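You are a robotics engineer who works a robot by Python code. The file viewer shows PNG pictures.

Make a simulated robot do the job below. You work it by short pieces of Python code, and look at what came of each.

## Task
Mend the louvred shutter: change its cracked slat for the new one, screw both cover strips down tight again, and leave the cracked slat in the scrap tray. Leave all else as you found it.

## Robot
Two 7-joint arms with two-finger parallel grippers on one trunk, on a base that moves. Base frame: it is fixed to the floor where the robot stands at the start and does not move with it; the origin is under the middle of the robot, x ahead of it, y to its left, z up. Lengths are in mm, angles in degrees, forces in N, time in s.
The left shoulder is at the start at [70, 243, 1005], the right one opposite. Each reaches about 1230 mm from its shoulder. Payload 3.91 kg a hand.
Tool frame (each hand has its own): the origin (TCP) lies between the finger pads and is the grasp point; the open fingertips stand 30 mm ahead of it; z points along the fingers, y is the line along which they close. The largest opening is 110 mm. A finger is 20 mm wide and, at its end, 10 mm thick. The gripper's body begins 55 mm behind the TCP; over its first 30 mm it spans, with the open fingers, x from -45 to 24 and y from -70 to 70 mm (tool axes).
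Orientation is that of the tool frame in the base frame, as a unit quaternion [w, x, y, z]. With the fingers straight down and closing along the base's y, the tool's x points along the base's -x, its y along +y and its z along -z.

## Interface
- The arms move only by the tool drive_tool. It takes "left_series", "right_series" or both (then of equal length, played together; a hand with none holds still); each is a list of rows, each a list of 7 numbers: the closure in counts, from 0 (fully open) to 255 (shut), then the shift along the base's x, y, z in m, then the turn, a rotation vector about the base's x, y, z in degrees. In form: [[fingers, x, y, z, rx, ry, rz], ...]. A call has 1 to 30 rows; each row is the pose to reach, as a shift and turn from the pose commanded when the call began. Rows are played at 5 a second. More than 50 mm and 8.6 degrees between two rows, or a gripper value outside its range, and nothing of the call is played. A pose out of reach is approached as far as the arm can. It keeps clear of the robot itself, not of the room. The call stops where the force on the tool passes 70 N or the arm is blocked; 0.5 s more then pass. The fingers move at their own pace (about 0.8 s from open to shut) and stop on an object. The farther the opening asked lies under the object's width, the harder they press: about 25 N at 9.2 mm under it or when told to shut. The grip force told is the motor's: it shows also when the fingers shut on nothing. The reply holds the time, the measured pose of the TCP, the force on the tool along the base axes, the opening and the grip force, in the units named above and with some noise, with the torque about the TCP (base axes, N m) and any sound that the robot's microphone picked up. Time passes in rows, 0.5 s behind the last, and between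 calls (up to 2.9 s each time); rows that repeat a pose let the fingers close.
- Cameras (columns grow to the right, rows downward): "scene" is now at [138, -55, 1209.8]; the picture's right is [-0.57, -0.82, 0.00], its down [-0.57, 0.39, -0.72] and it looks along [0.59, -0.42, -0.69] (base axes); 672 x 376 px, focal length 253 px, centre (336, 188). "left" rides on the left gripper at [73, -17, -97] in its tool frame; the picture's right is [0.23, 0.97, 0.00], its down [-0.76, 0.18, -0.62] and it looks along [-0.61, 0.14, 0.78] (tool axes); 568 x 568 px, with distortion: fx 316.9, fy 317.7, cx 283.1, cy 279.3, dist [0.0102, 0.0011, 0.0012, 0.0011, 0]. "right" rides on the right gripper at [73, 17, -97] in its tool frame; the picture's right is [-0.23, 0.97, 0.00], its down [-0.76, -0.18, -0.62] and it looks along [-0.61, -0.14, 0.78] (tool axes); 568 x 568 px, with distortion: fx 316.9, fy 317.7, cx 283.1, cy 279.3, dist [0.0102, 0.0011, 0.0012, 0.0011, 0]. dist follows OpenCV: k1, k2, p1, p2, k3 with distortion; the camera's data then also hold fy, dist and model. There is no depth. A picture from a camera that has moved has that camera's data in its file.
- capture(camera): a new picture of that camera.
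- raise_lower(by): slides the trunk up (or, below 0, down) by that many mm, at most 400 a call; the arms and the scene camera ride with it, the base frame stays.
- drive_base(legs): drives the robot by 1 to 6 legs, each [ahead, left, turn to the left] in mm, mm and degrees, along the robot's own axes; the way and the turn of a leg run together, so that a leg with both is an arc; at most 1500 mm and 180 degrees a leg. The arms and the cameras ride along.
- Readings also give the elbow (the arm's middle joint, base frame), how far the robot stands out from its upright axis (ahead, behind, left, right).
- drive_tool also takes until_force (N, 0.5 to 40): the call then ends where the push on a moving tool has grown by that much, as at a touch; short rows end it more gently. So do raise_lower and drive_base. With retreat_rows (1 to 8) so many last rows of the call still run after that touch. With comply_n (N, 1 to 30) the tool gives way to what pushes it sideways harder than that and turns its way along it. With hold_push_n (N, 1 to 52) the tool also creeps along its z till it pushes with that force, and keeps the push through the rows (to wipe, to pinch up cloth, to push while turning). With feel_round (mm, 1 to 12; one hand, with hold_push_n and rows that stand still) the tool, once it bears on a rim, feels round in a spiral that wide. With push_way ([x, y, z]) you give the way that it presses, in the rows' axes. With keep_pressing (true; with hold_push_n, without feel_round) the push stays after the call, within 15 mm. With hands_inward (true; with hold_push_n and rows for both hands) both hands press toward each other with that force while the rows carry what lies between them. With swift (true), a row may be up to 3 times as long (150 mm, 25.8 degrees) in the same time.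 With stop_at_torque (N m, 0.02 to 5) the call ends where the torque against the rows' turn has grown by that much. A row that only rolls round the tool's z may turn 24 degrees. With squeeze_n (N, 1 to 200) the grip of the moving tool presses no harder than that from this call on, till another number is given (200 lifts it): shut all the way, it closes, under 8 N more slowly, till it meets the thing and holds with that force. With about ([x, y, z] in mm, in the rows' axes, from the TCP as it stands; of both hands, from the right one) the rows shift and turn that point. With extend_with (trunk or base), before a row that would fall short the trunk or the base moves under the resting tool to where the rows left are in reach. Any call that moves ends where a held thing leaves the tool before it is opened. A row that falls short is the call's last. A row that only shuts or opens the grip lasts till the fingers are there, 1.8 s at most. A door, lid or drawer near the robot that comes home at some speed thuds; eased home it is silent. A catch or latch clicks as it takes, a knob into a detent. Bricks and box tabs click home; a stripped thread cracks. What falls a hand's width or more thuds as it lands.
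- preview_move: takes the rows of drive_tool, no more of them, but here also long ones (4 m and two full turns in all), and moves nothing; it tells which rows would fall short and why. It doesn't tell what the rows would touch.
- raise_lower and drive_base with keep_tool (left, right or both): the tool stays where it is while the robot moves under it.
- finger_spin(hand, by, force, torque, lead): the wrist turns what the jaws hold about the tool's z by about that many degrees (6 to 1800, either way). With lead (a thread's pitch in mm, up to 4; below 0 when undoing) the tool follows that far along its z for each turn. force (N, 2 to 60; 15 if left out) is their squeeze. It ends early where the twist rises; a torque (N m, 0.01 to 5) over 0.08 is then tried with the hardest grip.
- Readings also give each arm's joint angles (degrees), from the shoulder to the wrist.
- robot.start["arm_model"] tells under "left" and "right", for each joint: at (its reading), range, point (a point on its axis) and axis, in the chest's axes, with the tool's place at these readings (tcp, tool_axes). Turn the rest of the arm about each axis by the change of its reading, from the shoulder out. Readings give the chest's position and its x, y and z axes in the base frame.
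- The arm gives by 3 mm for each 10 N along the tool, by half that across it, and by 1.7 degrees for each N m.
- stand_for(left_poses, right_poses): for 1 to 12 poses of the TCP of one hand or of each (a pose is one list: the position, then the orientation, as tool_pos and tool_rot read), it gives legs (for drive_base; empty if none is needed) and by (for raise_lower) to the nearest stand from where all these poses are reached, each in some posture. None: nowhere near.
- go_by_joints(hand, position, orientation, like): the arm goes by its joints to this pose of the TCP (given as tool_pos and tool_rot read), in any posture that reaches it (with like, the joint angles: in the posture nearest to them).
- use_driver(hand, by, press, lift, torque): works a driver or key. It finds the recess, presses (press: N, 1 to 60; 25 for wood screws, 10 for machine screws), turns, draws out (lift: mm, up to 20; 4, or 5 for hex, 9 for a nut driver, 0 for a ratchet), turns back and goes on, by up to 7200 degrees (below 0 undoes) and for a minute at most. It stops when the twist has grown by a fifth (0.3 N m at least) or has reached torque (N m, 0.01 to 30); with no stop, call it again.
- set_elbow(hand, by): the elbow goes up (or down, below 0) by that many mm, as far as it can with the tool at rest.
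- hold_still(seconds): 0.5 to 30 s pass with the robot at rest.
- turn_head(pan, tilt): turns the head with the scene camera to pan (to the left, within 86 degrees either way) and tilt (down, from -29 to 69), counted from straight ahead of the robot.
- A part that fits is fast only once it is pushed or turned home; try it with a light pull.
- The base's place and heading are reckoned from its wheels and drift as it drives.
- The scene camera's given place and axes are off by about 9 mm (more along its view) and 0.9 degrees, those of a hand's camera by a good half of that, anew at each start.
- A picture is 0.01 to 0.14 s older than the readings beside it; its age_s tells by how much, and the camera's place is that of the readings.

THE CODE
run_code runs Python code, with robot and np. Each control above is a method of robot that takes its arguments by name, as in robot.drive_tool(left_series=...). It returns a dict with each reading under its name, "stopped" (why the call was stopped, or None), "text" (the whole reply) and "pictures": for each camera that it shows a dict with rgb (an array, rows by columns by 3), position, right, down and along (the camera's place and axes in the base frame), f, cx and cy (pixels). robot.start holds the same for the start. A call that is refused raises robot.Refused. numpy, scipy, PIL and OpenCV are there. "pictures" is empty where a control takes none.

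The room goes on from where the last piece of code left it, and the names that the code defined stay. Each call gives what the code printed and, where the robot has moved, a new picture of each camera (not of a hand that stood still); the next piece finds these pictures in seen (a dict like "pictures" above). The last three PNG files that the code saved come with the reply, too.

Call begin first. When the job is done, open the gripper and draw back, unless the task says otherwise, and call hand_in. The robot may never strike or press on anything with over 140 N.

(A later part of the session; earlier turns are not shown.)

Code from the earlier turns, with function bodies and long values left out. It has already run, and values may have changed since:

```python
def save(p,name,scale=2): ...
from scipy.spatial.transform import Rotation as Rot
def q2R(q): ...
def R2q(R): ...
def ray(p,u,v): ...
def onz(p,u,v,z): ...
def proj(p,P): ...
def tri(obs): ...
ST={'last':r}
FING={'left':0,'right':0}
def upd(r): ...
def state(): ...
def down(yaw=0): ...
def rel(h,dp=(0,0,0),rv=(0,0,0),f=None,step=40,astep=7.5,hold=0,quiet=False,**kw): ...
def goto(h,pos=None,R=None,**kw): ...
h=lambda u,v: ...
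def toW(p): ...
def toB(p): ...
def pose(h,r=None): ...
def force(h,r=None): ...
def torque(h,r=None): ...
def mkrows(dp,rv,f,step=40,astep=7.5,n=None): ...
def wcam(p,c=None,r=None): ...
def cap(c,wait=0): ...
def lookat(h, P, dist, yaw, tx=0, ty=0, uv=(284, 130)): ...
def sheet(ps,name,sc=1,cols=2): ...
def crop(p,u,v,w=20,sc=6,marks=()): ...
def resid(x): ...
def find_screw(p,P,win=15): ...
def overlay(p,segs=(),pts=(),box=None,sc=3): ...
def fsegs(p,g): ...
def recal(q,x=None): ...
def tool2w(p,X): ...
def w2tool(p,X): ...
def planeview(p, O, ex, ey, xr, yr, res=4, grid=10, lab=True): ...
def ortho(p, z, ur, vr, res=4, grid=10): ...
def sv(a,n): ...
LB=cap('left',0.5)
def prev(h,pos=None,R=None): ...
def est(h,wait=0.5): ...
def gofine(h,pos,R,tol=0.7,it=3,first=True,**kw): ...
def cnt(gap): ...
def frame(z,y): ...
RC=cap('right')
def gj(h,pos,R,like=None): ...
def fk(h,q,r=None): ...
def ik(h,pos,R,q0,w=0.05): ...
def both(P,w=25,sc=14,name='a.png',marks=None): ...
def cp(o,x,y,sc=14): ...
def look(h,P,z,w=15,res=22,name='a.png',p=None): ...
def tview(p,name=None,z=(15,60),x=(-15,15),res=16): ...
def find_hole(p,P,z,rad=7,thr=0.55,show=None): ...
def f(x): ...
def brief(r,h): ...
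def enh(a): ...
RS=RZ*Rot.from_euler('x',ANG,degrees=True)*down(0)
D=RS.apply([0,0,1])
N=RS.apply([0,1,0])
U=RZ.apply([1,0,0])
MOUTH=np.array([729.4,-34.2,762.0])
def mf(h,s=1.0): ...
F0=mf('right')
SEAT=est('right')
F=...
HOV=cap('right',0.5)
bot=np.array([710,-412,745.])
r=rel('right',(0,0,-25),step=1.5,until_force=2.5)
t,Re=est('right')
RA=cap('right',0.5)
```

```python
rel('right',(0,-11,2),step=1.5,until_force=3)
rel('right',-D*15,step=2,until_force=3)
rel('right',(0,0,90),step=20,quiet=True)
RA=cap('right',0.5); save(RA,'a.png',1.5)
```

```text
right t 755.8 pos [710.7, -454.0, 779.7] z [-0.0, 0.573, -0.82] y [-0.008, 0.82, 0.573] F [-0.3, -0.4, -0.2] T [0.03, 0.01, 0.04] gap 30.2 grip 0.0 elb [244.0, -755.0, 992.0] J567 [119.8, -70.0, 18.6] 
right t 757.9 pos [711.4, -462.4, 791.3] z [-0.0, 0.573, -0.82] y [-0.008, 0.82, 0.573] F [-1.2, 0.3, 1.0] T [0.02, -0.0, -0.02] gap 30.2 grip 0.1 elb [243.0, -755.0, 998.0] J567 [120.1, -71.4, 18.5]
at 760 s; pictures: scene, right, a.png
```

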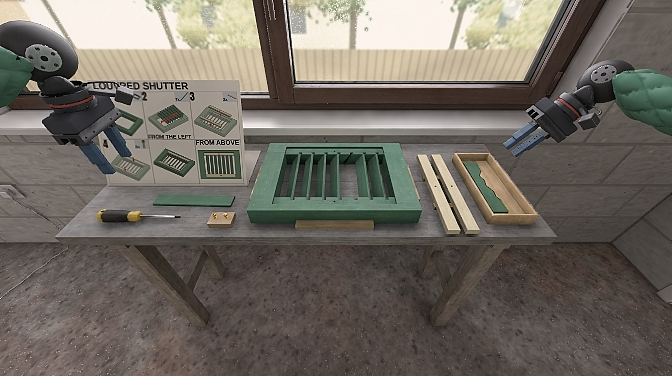

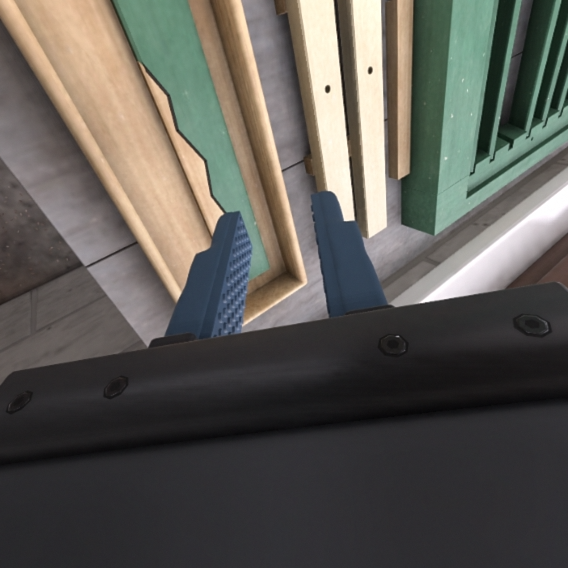

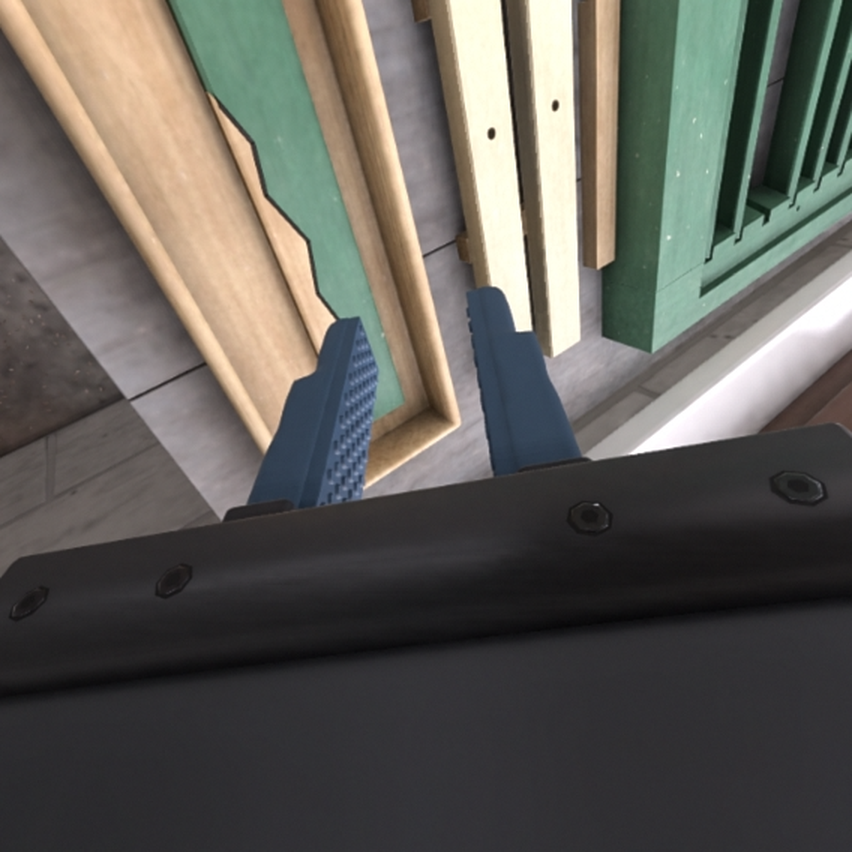

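```python
goto('right',(700,-250,950),RS,quiet=True)
FING['left']=cnt(52)
goto('left',(600,470,880),down(88.8),quiet=True); LA2=cap('left',0.5)
goto('left',(630,380,850),down(88.8),quiet=True); LB2=cap('left',0.5)
save(LA2,'a.png'); save(LB2,'b.png')
sv(np.vstack([ortho(q_,727,(615,690),(295,545),6,5) for q_ in (LA2,LB2)]),'c.png')
```

```text
at 765 s; pictures: scene, right, left, a.png, b.png, c.png
```

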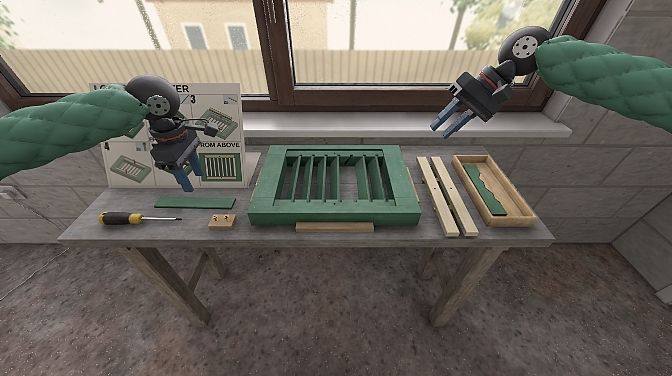

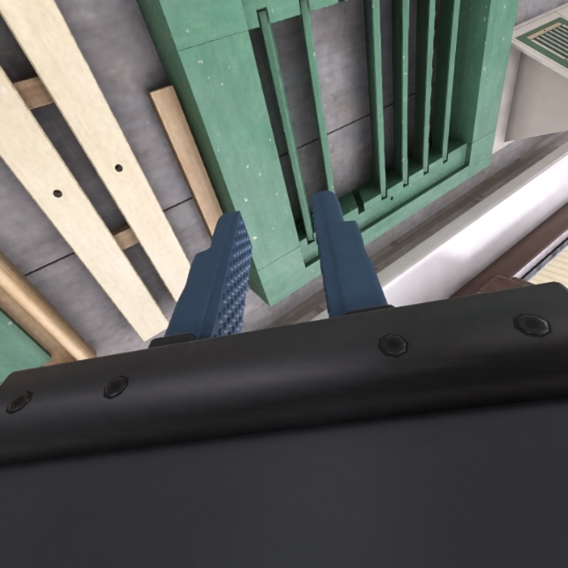

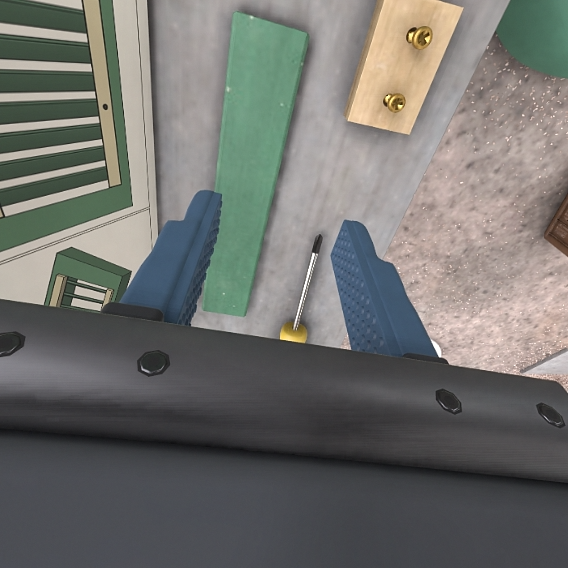

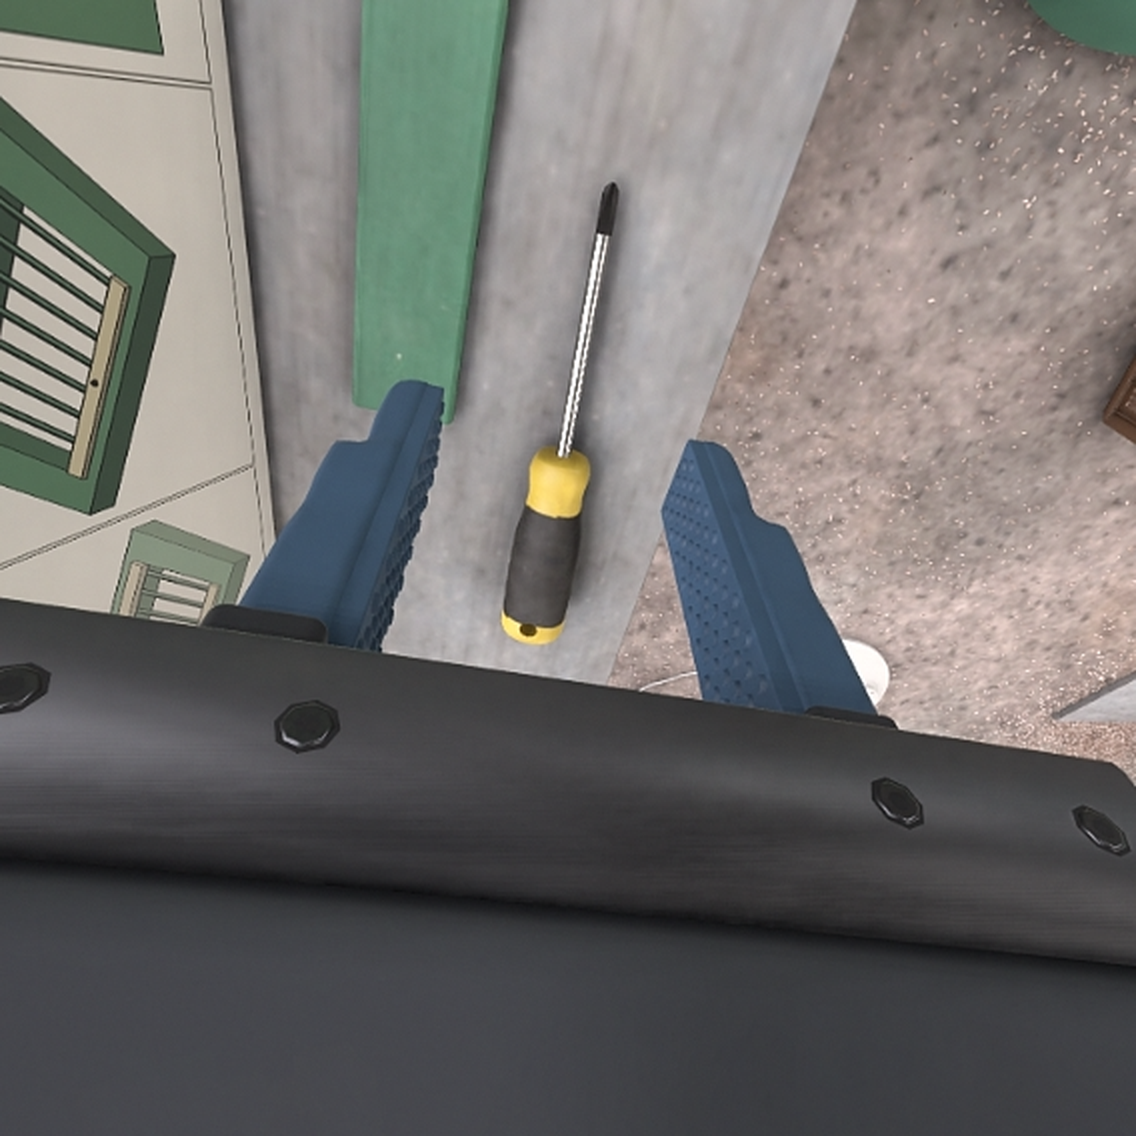

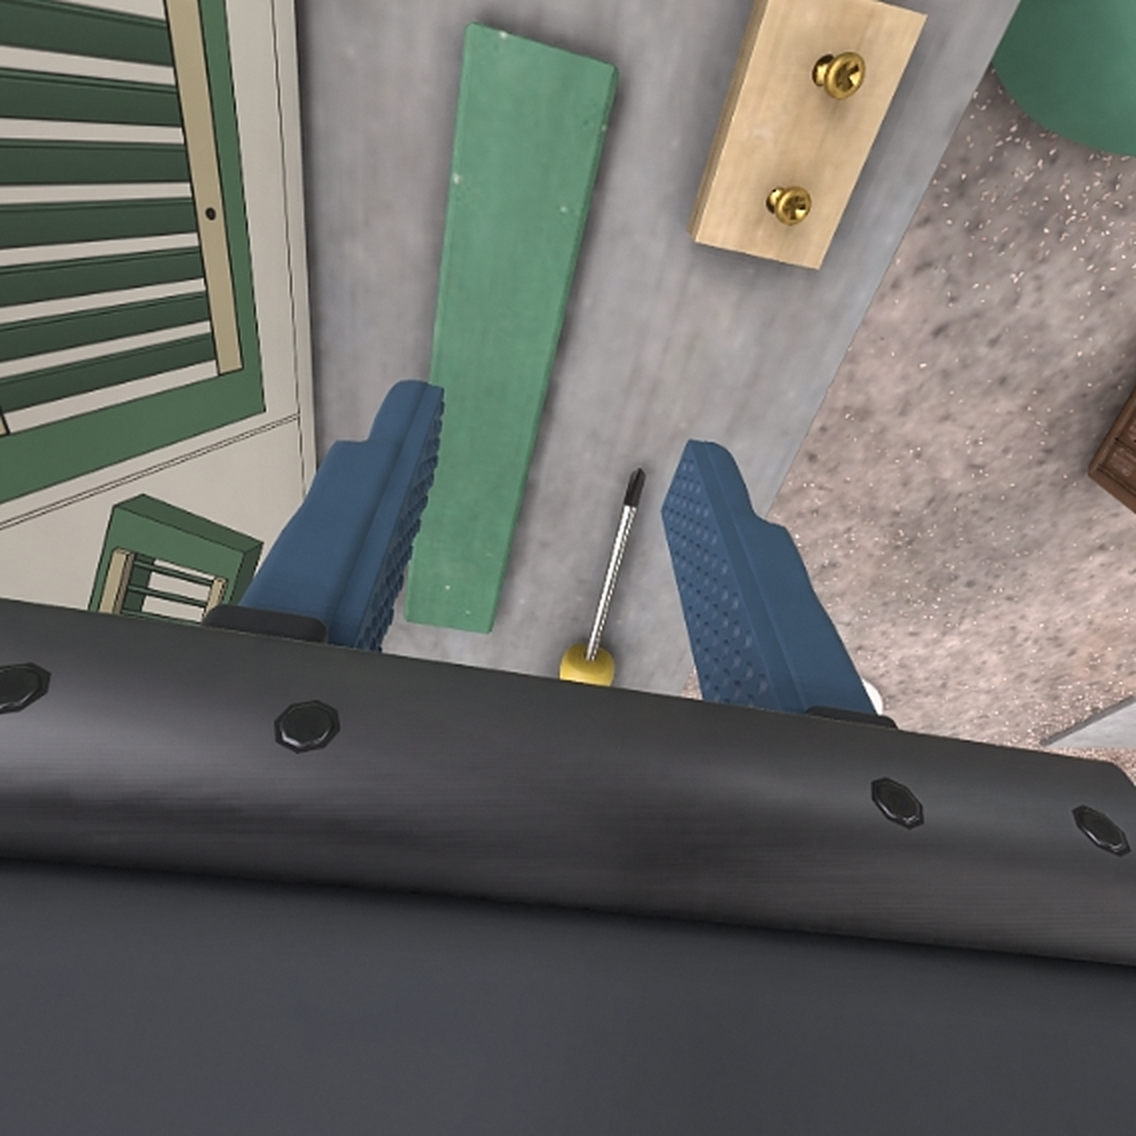

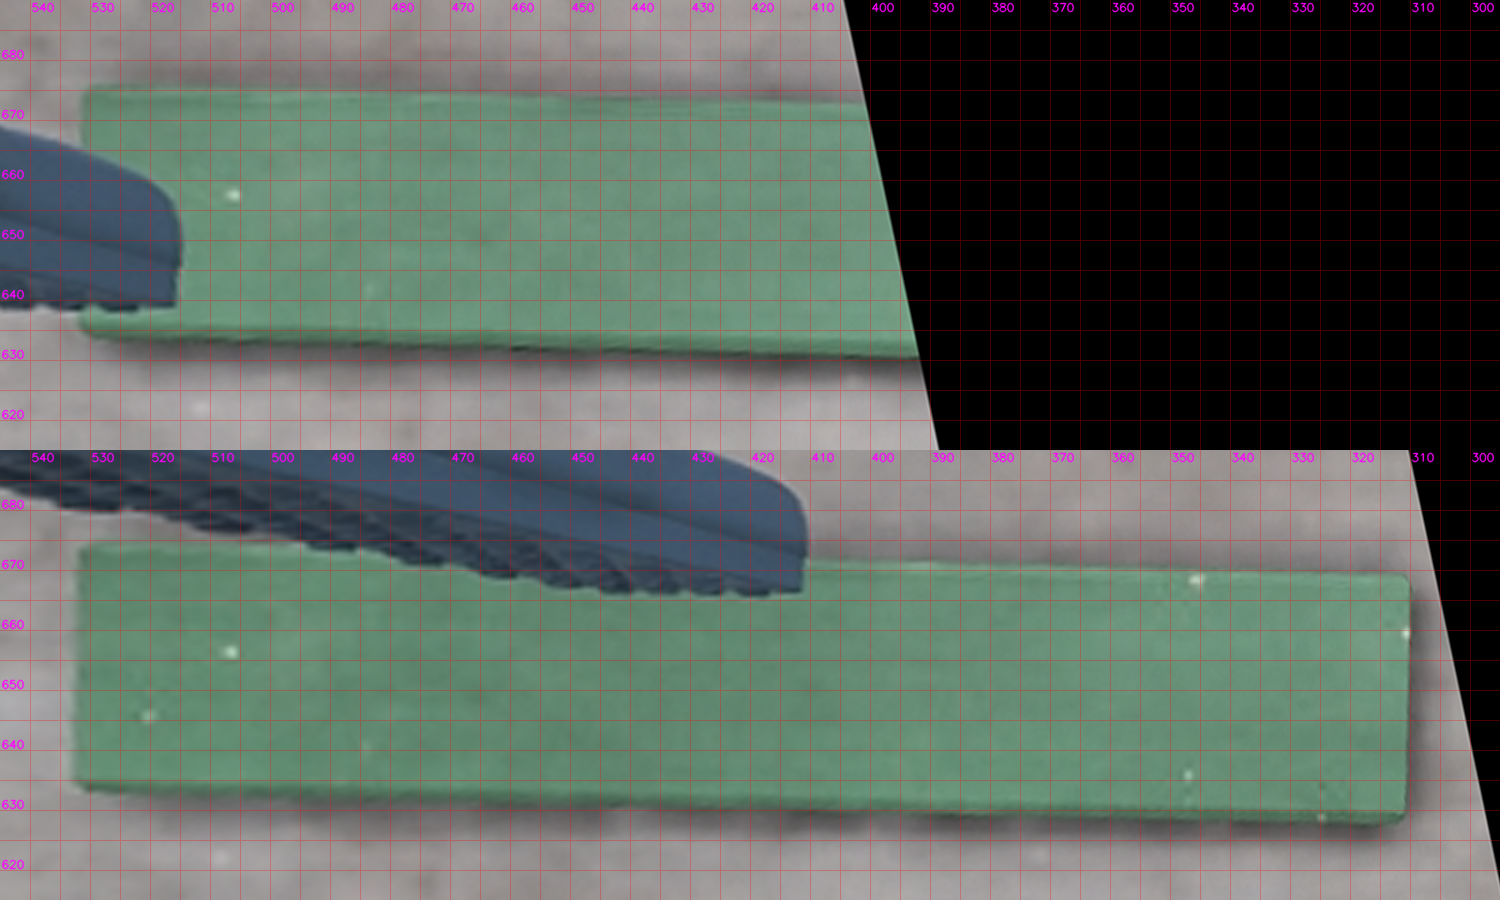

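```python
hh=lambda u,v:(u/2-0.25,v/2-0.25)
print(tri([(LA2,*hh(174,256)),(LB2,*hh(263,541))]), tri([(LA2,*hh(112,277)),(LB2,*hh(217,577))]),tri([(LA2,*hh(163,54)),(LB2,*hh(266,412))]))
print(tri([(LB2,*hh(211,213)),(LB,880-568,283)]))
print(tri([(RC,352,190),(RC,352,190.01)]) if False else '')
S=cap('scene'); 
for uv in [(243,83),(247,187)]:
    o,d=ray(S,*uv); print(o+d*(288-o[1])/d[1])
```

```text
(array([727.479, 478.378, 747.67 ]), [0.72, 0.72]) (array([737.169, 482.07 , 766.992]), [0.86, 0.86]) (array([723.022, 424.245, 744.388]), [0.61, 0.61])
(array([732.475, 372.255, 744.167]), [6.84, 6.84])

[937.407 288.    943.986]
[751.239 288.    686.926]
at 765 s; pictures: none, as the robot has not moved
```

```python
Rp=down(88.8)
p=gofine('left',(652.6,455.5,790),Rp,it=2)
sv(ortho(p,728,(615,690),(380,545),6,5),'c.png')
rel('left',(0,0,-28),step=8,quiet=True)
r=rel('left',(0,0,-18),step=1,until_force=2.5)
rel('left',(0,0,0.6),quiet=True)
rel('left',f=cnt(45),hold=1,quiet=True); r=rel('left',f=255,hold=4)
SLP=est('left'); LS=ST['pic_left']; print(SLP[0],force('left'))
r=rel('left',(0,0,15),step=2,until_force=5)
```

```text
left at [653.0, 456.2, 789.3] err [-0.4, -0.7, 0.7] [-0.11, -0.01, -0.07] F [-1.1, 0.7, 0.2] gap 51.6
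left t 773.0 pos [652.4, 457.7, 750.6] z [-0.002, 0.001, -1.0] y [-1.0, 0.02, 0.002] F [0.7, 0.3, 0.3] T [0.0, 0.0, 0.03] gap 51.6 grip 0.0 elb [247.0, 759.0, 980.0] J567 [83.5, -86.6, 130.2] STOP stopped in row 13 (left hand): the force on the tool changed
left t 775.6 pos [651.1, 456.8, 749.5] z [-0.004, 0.001, -1.0] y [-1.0, 0.019, 0.004] F [-0.4, -0.4, 0.0] T [0.02, 0.01, -0.02] gap 40.8 grip 25.6 elb [243.0, 757.0, 978.0] J567 [83.8, -86.8, 130.3] 
[651.677 456.522 749.919] [-0.18   0.466  0.5  ]
left t 778.2 pos [652.3, 456.5, 765.4] z [-0.003, 0.002, -1.0] y [-1.0, 0.019, 0.003] F [-0.0, 0.3, -0.8] T [0.01, 0.01, -0.04] gap 40.8 grip 25.5 elb [247.0, 758.0, 981.0] J567 [84.6, -88.0, 130.2]
at 778 s; pictures: scene, left, c.png
```

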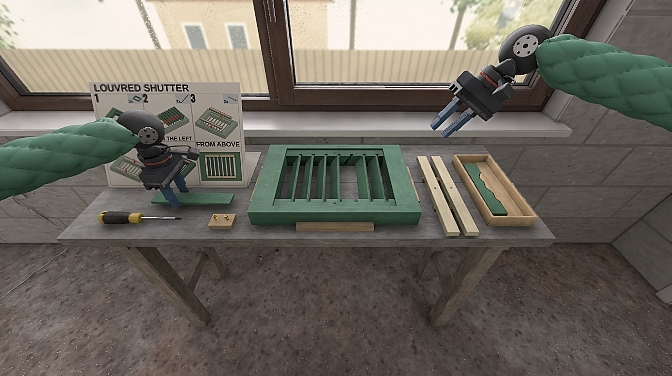

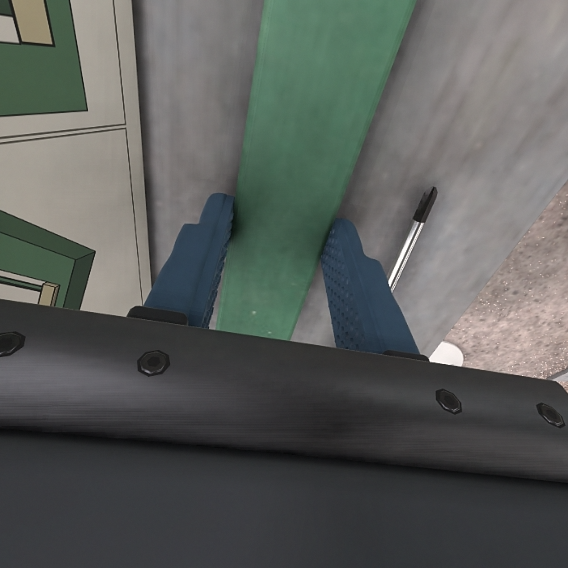

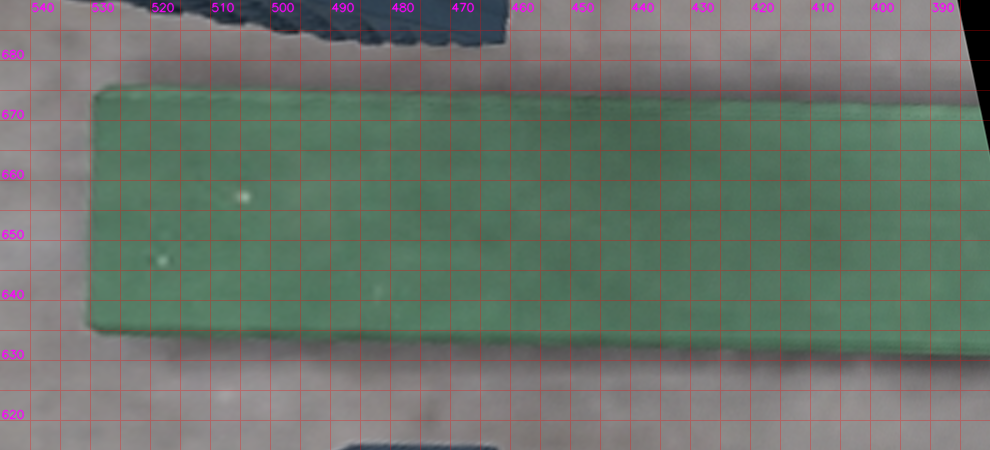

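```python
rel('left',(-20,0,120),step=20,quiet=True)
goto('left',(630,280,930),down(45),step=30,astep=6,quiet=True)
goto('left',(660,150,940),down(0),step=30,astep=6,quiet=True)
RL2=Rot.from_euler('x',-50,degrees=True)*down(0); RR2=Rot.from_euler('x',40,degrees=True)*down(0)
SC_L=np.array([36.3,0,26.3]); C=np.array([660,20,900.])
p=gofine('left',C-RL2.apply(SC_L),RL2,it=2,astep=6); brief(ST['last'],'left')
FING['right']=cnt(26)
p=gofine('right',C-RR2.apply([0,0,35.5+70]),RR2,it=2); brief(ST['last'],'right')
L=cap('left',0.5); R_=cap('right')
def slat_segs(c,R,l=110,w=20.5,t=3.6):
    # R columns: length, thickness(normal), width(down)
    P=lambda a,b,d:c+R.apply([a*l,b*t,d*w]); S=[]
    for b in(1,-1):
        for d in(1,-1): S.append((P(1,b,d),P(-1,b,d)))
    for a in(1,-1):
        for b in(1,-1): S.append((P(a,b,1),P(a,b,-1)))
        for d in(1,-1): S.append((P(a,1,d),P(a,-1,d)))
    return S
RSL=Rot.from_matrix(np.array([[1,0,0],[0,0,-1],[0,1,0.]]).T)  # slat frame in the left tool frame
cs=tool2w(L,SC_L); Rs_=L['tool_est'][1]*RSL; print(cs,(Rs_*RR2.inv()).as_rotvec(degrees=True))
sv(np.hstack([overlay(q_,slat_segs(cs,Rs_),box=(140,0,440,370),sc=3) for q_ in (L,R_)]),'a.png')
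```

```text
left at [694.9, 39.6, 916.4] err [1.4, 0.5, 0.5] [-0.24, -0.06, 0.18] F [-0.5, 0.4, 0.2] gap 40.8
left t 788.5 pos [694.7, 39.6, 916.7] z [-0.002, -0.764, -0.645] y [0.001, 0.645, -0.764] F [-0.5, 0.4, 0.2] T [0.03, 0.02, 0.01] gap 40.8 grip 25.2 elb [459.0, 609.0, 902.0] J567 [103.3, -61.5, 63.3] 
right at [659.8, -46.6, 981.5] err [0.2, -1.2, -0.7] [0.2, -0.07, 0.02] F [0.5, 0.1, 0.4] gap 25.8
right t 792.4 pos [660.0, -46.5, 981.7] z [-0.001, 0.641, -0.768] y [0.0, 0.768, 0.641] F [0.5, 0.1, 0.4] T [0.0, 0.0, 0.0] gap 25.8 grip 0.0 elb [457.0, -627.0, 1044.0] J567 [110.1, -62.0, 69.1] 
[658.823  20.178 899.782] [-0.119  0.17   0.231]
at 793 s; pictures: scene, right, left, a.png
```

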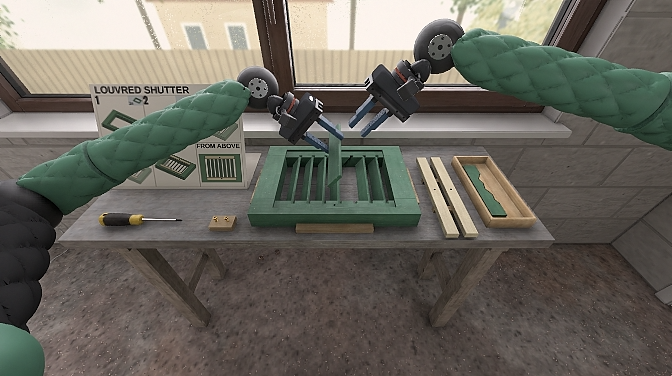

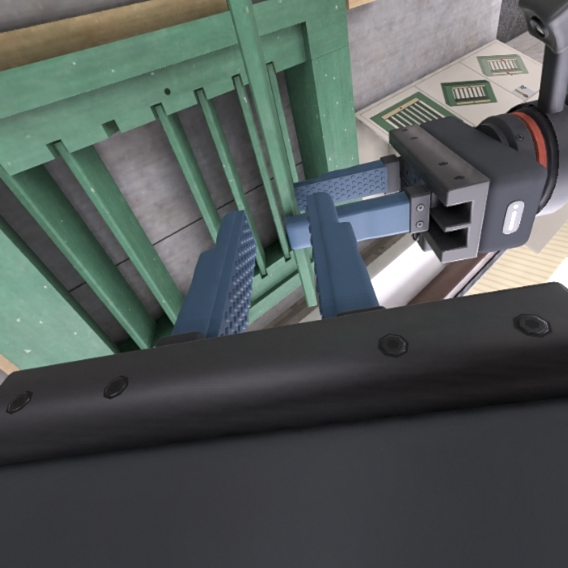

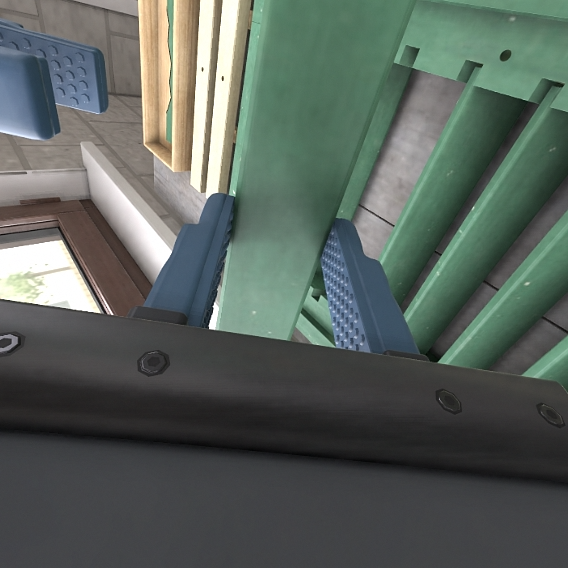

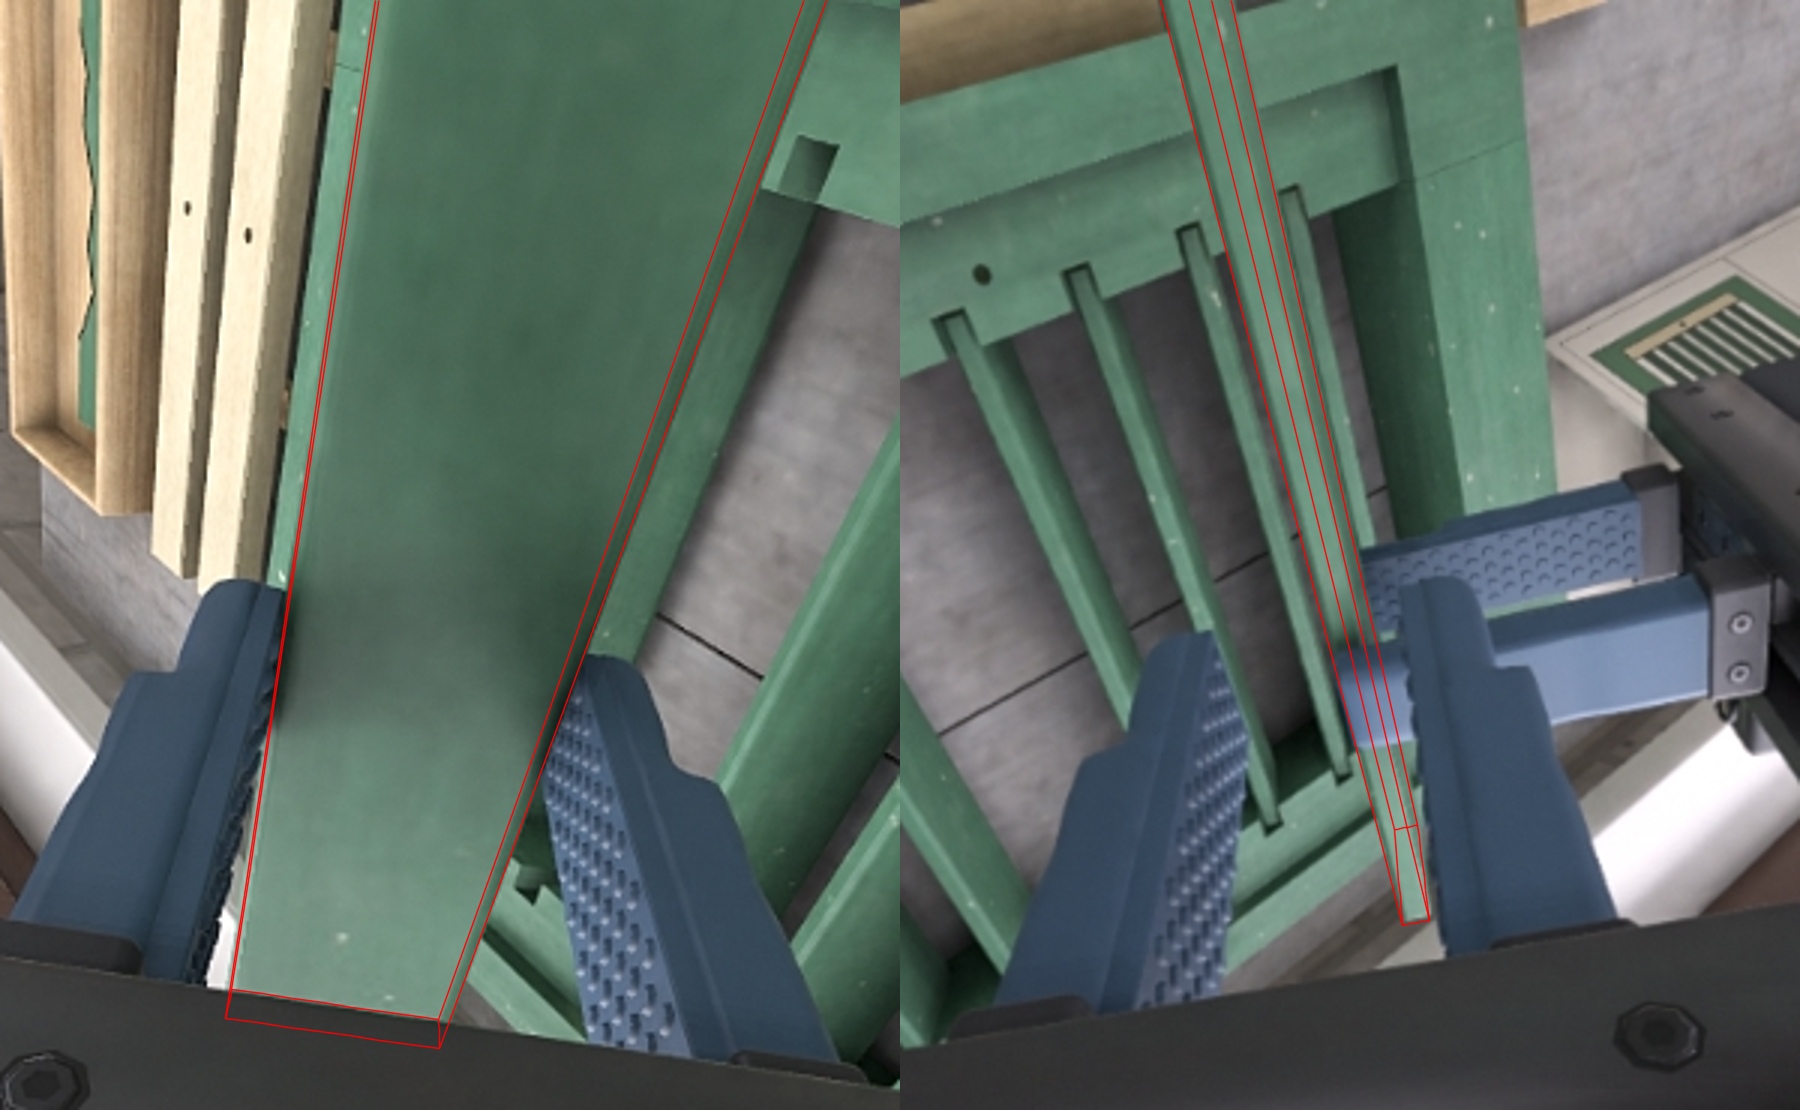

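```python
tgt=cs-RR2.apply([0,0,35.5]); d=tgt-R_['tool_est'][0]; print(d)
r=rel('right',d,step=5,until_force=3)
if not r['stopped']:
    rel('right',f=cnt(12),hold=2,quiet=True)
    r=rel('right',f=255,hold=5); print(force('left'))
    L=cap('left',0.5); R_=cap('right'); cs=tool2w(L,SC_L); print('slat centre in right tool',w2tool(R_,cs))
    sv(np.hstack([overlay(q_,slat_segs(cs,Rs_),box=(140,0,440,370),sc=3) for q_ in (L,R_)]),'a.png')
```

```text
[ -1.008  43.946 -54.456]
right t 796.1 pos [659.7, -2.7, 926.8] z [-0.001, 0.639, -0.769] y [-0.0, 0.769, 0.639] F [0.3, -0.7, 0.2] T [0.03, -0.02, -0.03] gap 25.8 grip 0.0 elb [485.0, -594.0, 1019.0] J567 [103.6, -58.1, 72.4] 
right t 798.7 pos [659.6, -2.5, 926.7] z [0.003, 0.643, -0.766] y [-0.001, 0.766, 0.643] F [0.4, -0.7, 0.3] T [0.02, -0.0, 0.02] gap 7.3 grip 25.0 elb [485.0, -596.0, 1021.0] J567 [103.4, -57.8, 72.3] 
[-0.172 -0.388 -1.6  ]
slat centre in right tool [ 0.923 -0.812 35.239]
at 799 s; pictures: scene, right, a.png
```

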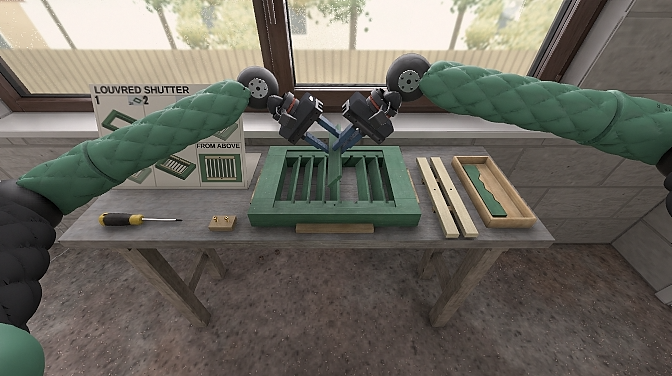

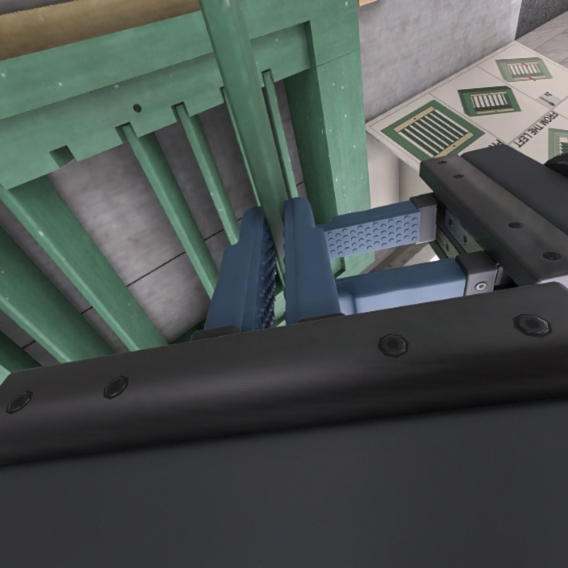

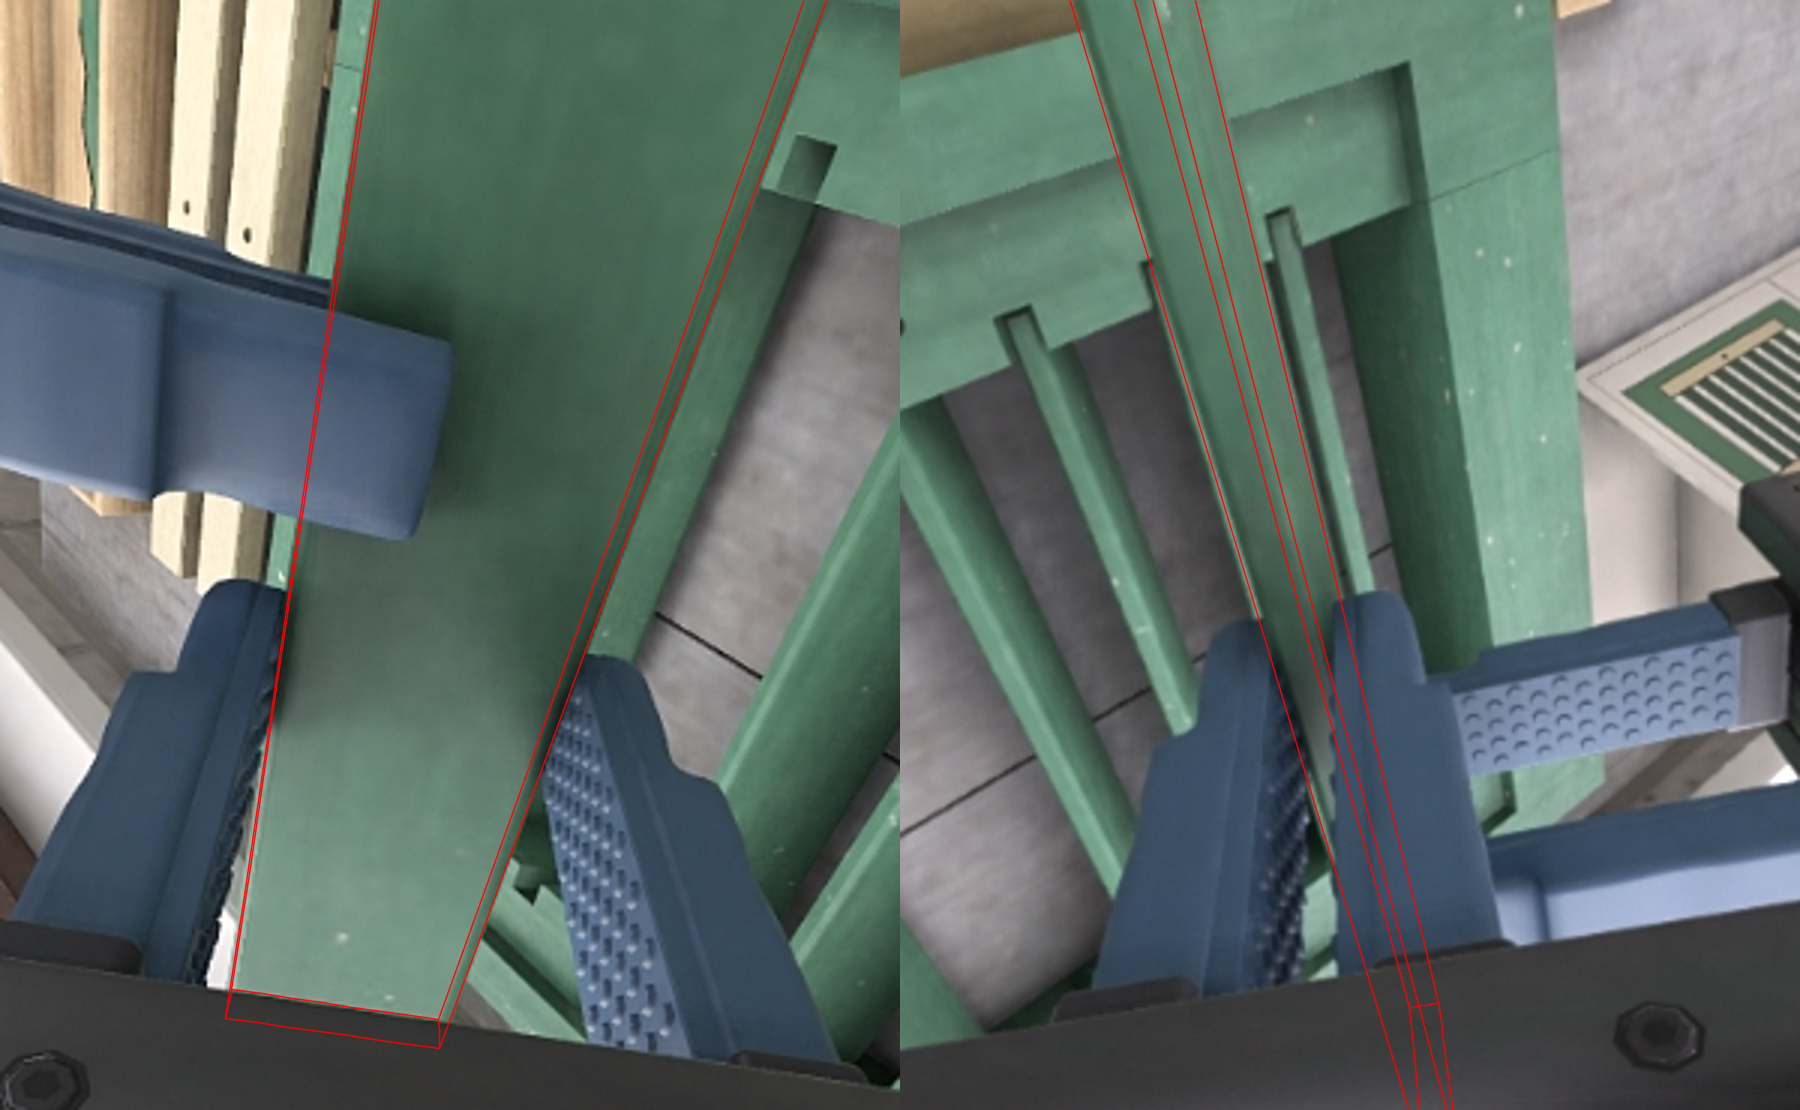

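```python
rel('left',f=cnt(56),hold=3,quiet=True)
rel('left',RL2.apply([0,0,-70]),step=12,quiet=True)
FING['left']=0
SCR=np.array([0.9,0,35.3])  # slat centre in the right tool
rel('left',(0,60,30),quiet=True)
goto('right',MOUTH-D*110,RS,quiet=True,step=25)
p=gofine('right',MOUTH-D*(35.3+20.5+10)+U*0.9,RS,it=2,step=15)
pl,Rl=lookat('left',MOUTH+[0,0,5],235,-90,0,-35,(284,100)); print(pl)
goto('left',pl+[0,50,50],Rl,quiet=True); goto('left',pl,Rl)
L=cap('left',0.5); R_=cap('right'); save(L,'b.png')
cs=tool2w(R_,SCR); print(np.round([(cs-MOUTH)@U,(cs-MOUTH)@N,(cs-MOUTH)@D],2))
a=planeview(L,MOUTH+N*3.6,U,D,(-125,125),(-65,25),7,5); sv(a,'a.png')
```

```text
right at [729.7, -70.9, 816.1] err [0.9, -0.5, 0.1] [0.07, 0.04, 0.11] F [-0.6, -0.6, 0.5] gap 7.3
[737.9    13.669 898.187]
left t 812.7 pos [740.2, 13.8, 901.3] z [-0.003, -0.574, -0.819] y [1.0, -0.002, -0.002] F [0.1, 1.1, 0.1] T [-0.04, 0.02, 0.0] gap 109.5 grip 0.1 elb [513.0, 540.0, 891.0] J567 [93.5, -78.2, -22.6] 
[ -0.83  -0.88 -30.78]
at 813 s; pictures: scene, right, left, b.png, a.png
```

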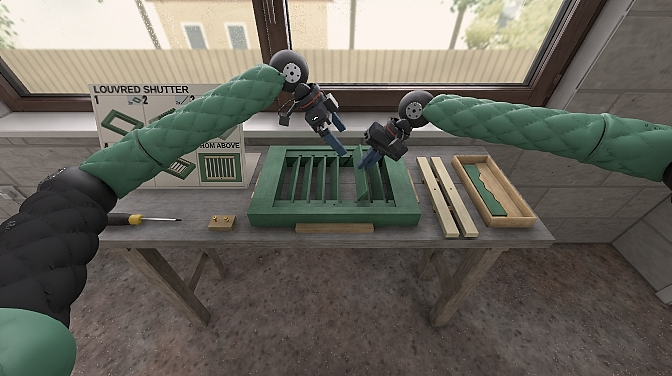

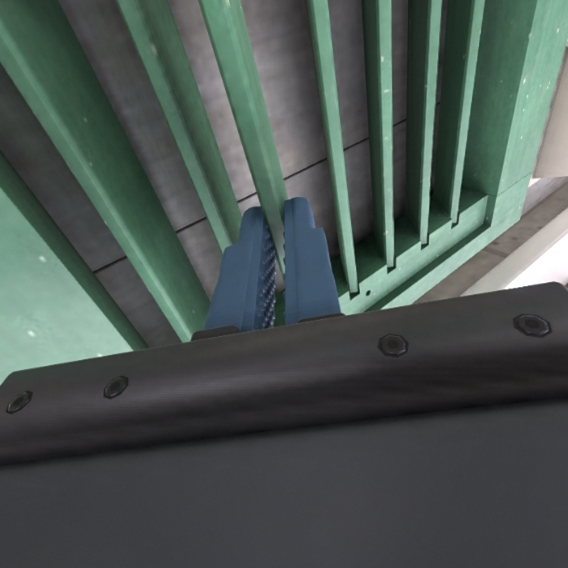

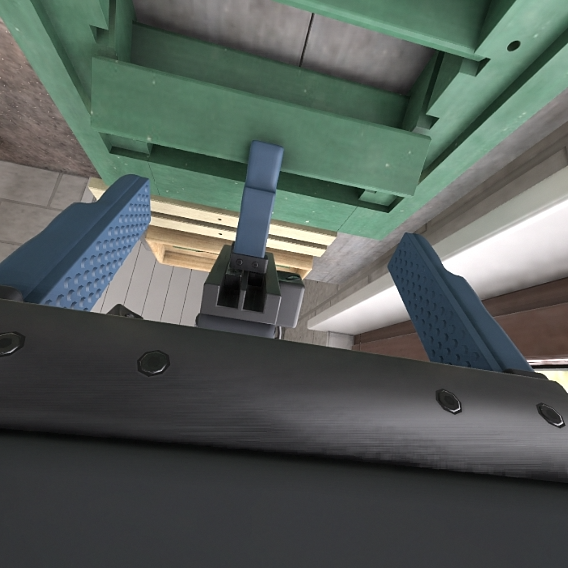

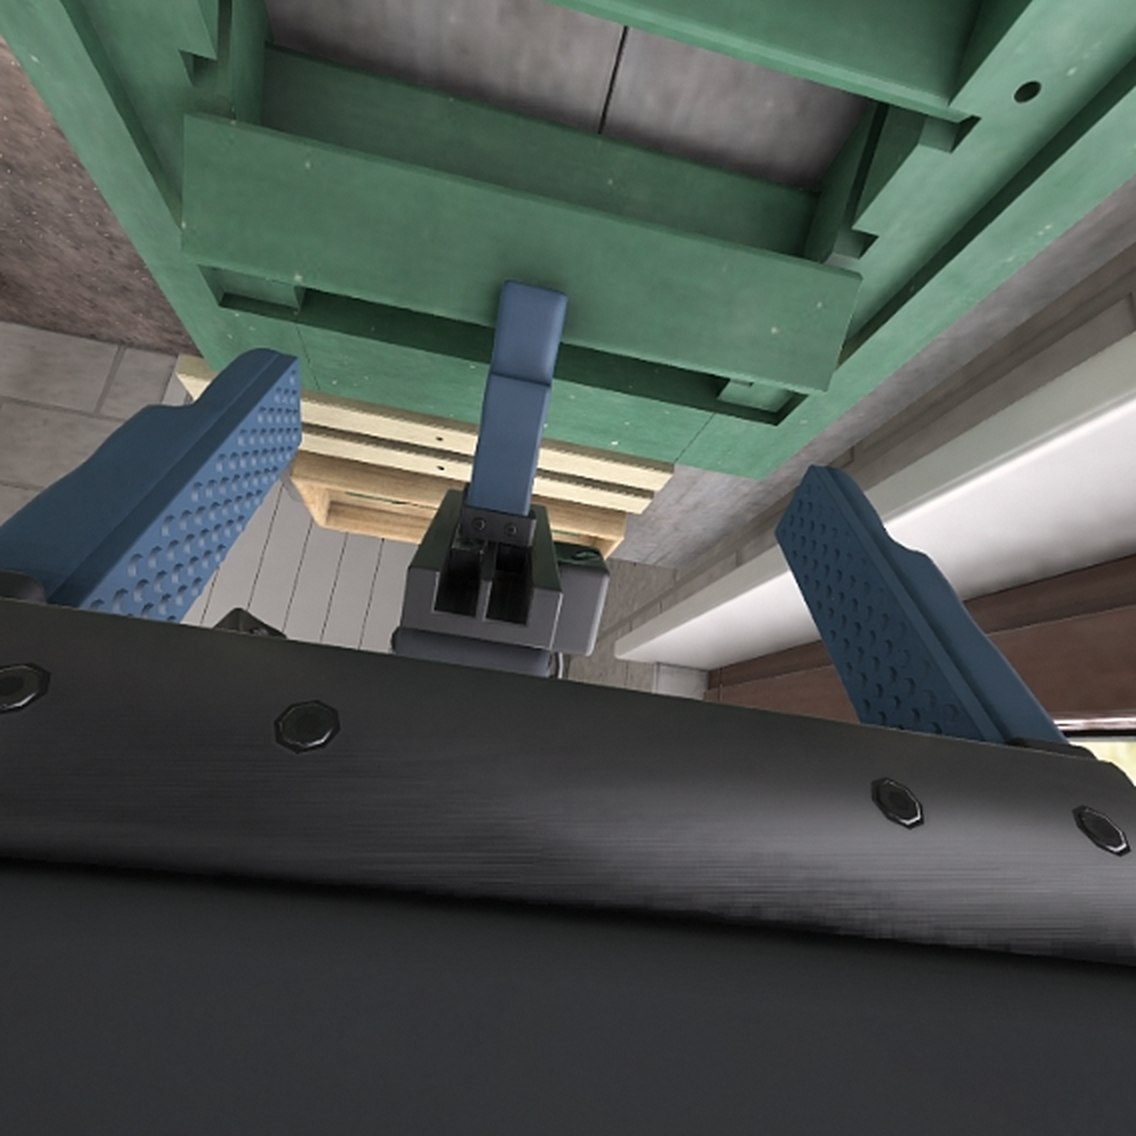

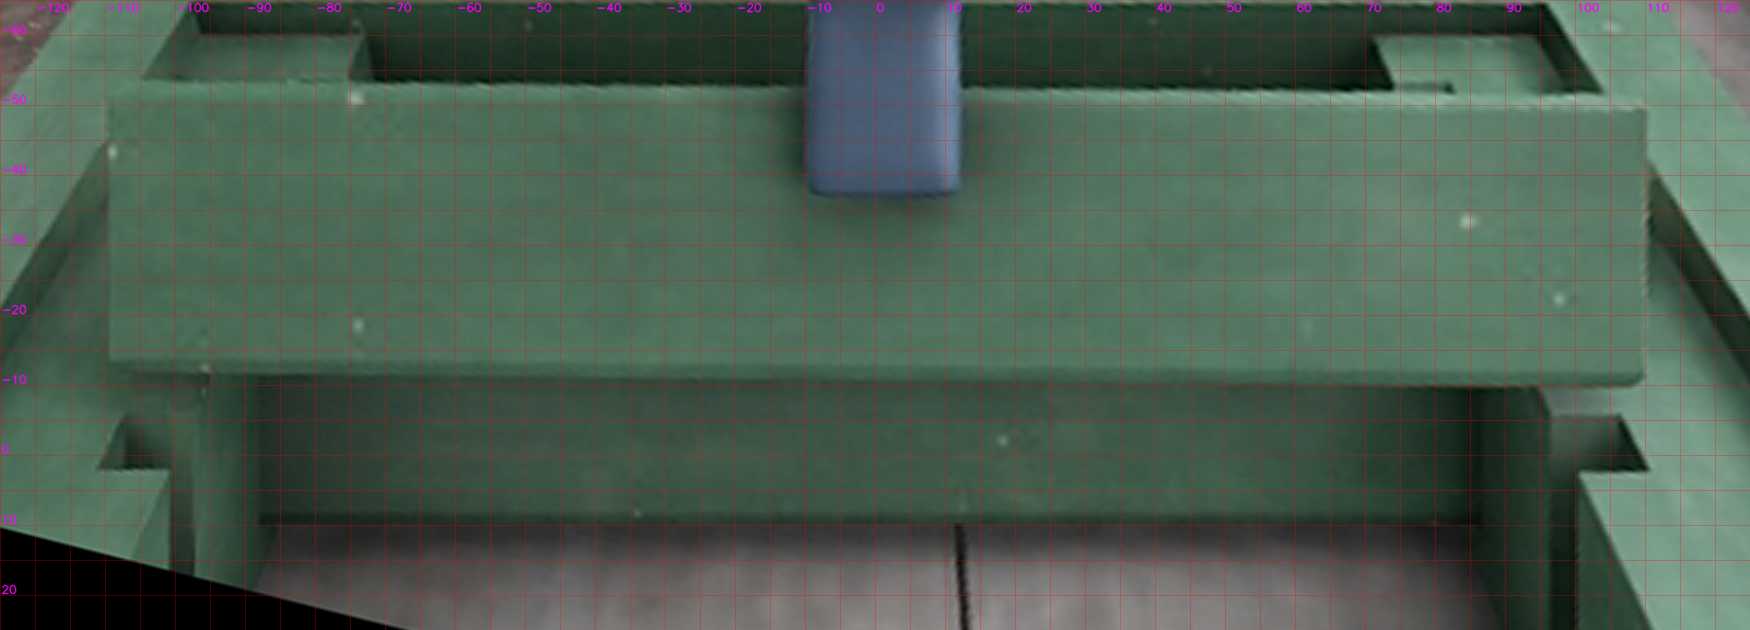

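```python
rel('right',-0.6*U+0.8*N+D*4,rv=-0.5*N,quiet=True)
def slatlook(name='a.png',zr=(-60,25)):
    L=cap('left',0.5); sv(planeview(L,MOUTH+N*3.6,U,D,(-125,125),zr,7,5),name); return L
F0=mf('right'); print(F0)
def rep():
    F=mf('right')-F0; t,Re=est('right'); print('F U,N,D',np.round([F@U,F@N,F@D],1),'T',np.round([torque('right')@x for x in (U,N,D)],2),'TCP',np.round([(t-MOUTH)@U,(t-MOUTH)@N,(t-MOUTH)@D],1))
rep(); slatlook('b.png')
r=rel('right',D*16,step=1,until_force=3); rep(); L=slatlook()
```

```text
[-0.012  0.113 -0.08 ]
F U,N,D [ 0.3 -0.1 -0. ] T [-0.03  0.01  0.02] TCP [ -1.2   0.8 -62.1]
right t 820.4 pos [730.4, -61.6, 801.4] z [0.002, 0.566, -0.824] y [-0.006, 0.824, 0.566] F [-0.2, 0.6, -0.3] T [-0.01, 0.03, -0.04] gap 7.3 grip 25.3 elb [476.0, -605.0, 986.0] J567 [101.5, -56.5, 59.1] 
F U,N,D [-0.1 -0.   0.2] T [ 0.   -0.02  0.06] TCP [  0.7   0.4 -47.4]
at 822 s; pictures: scene, right, b.png, a.png
```

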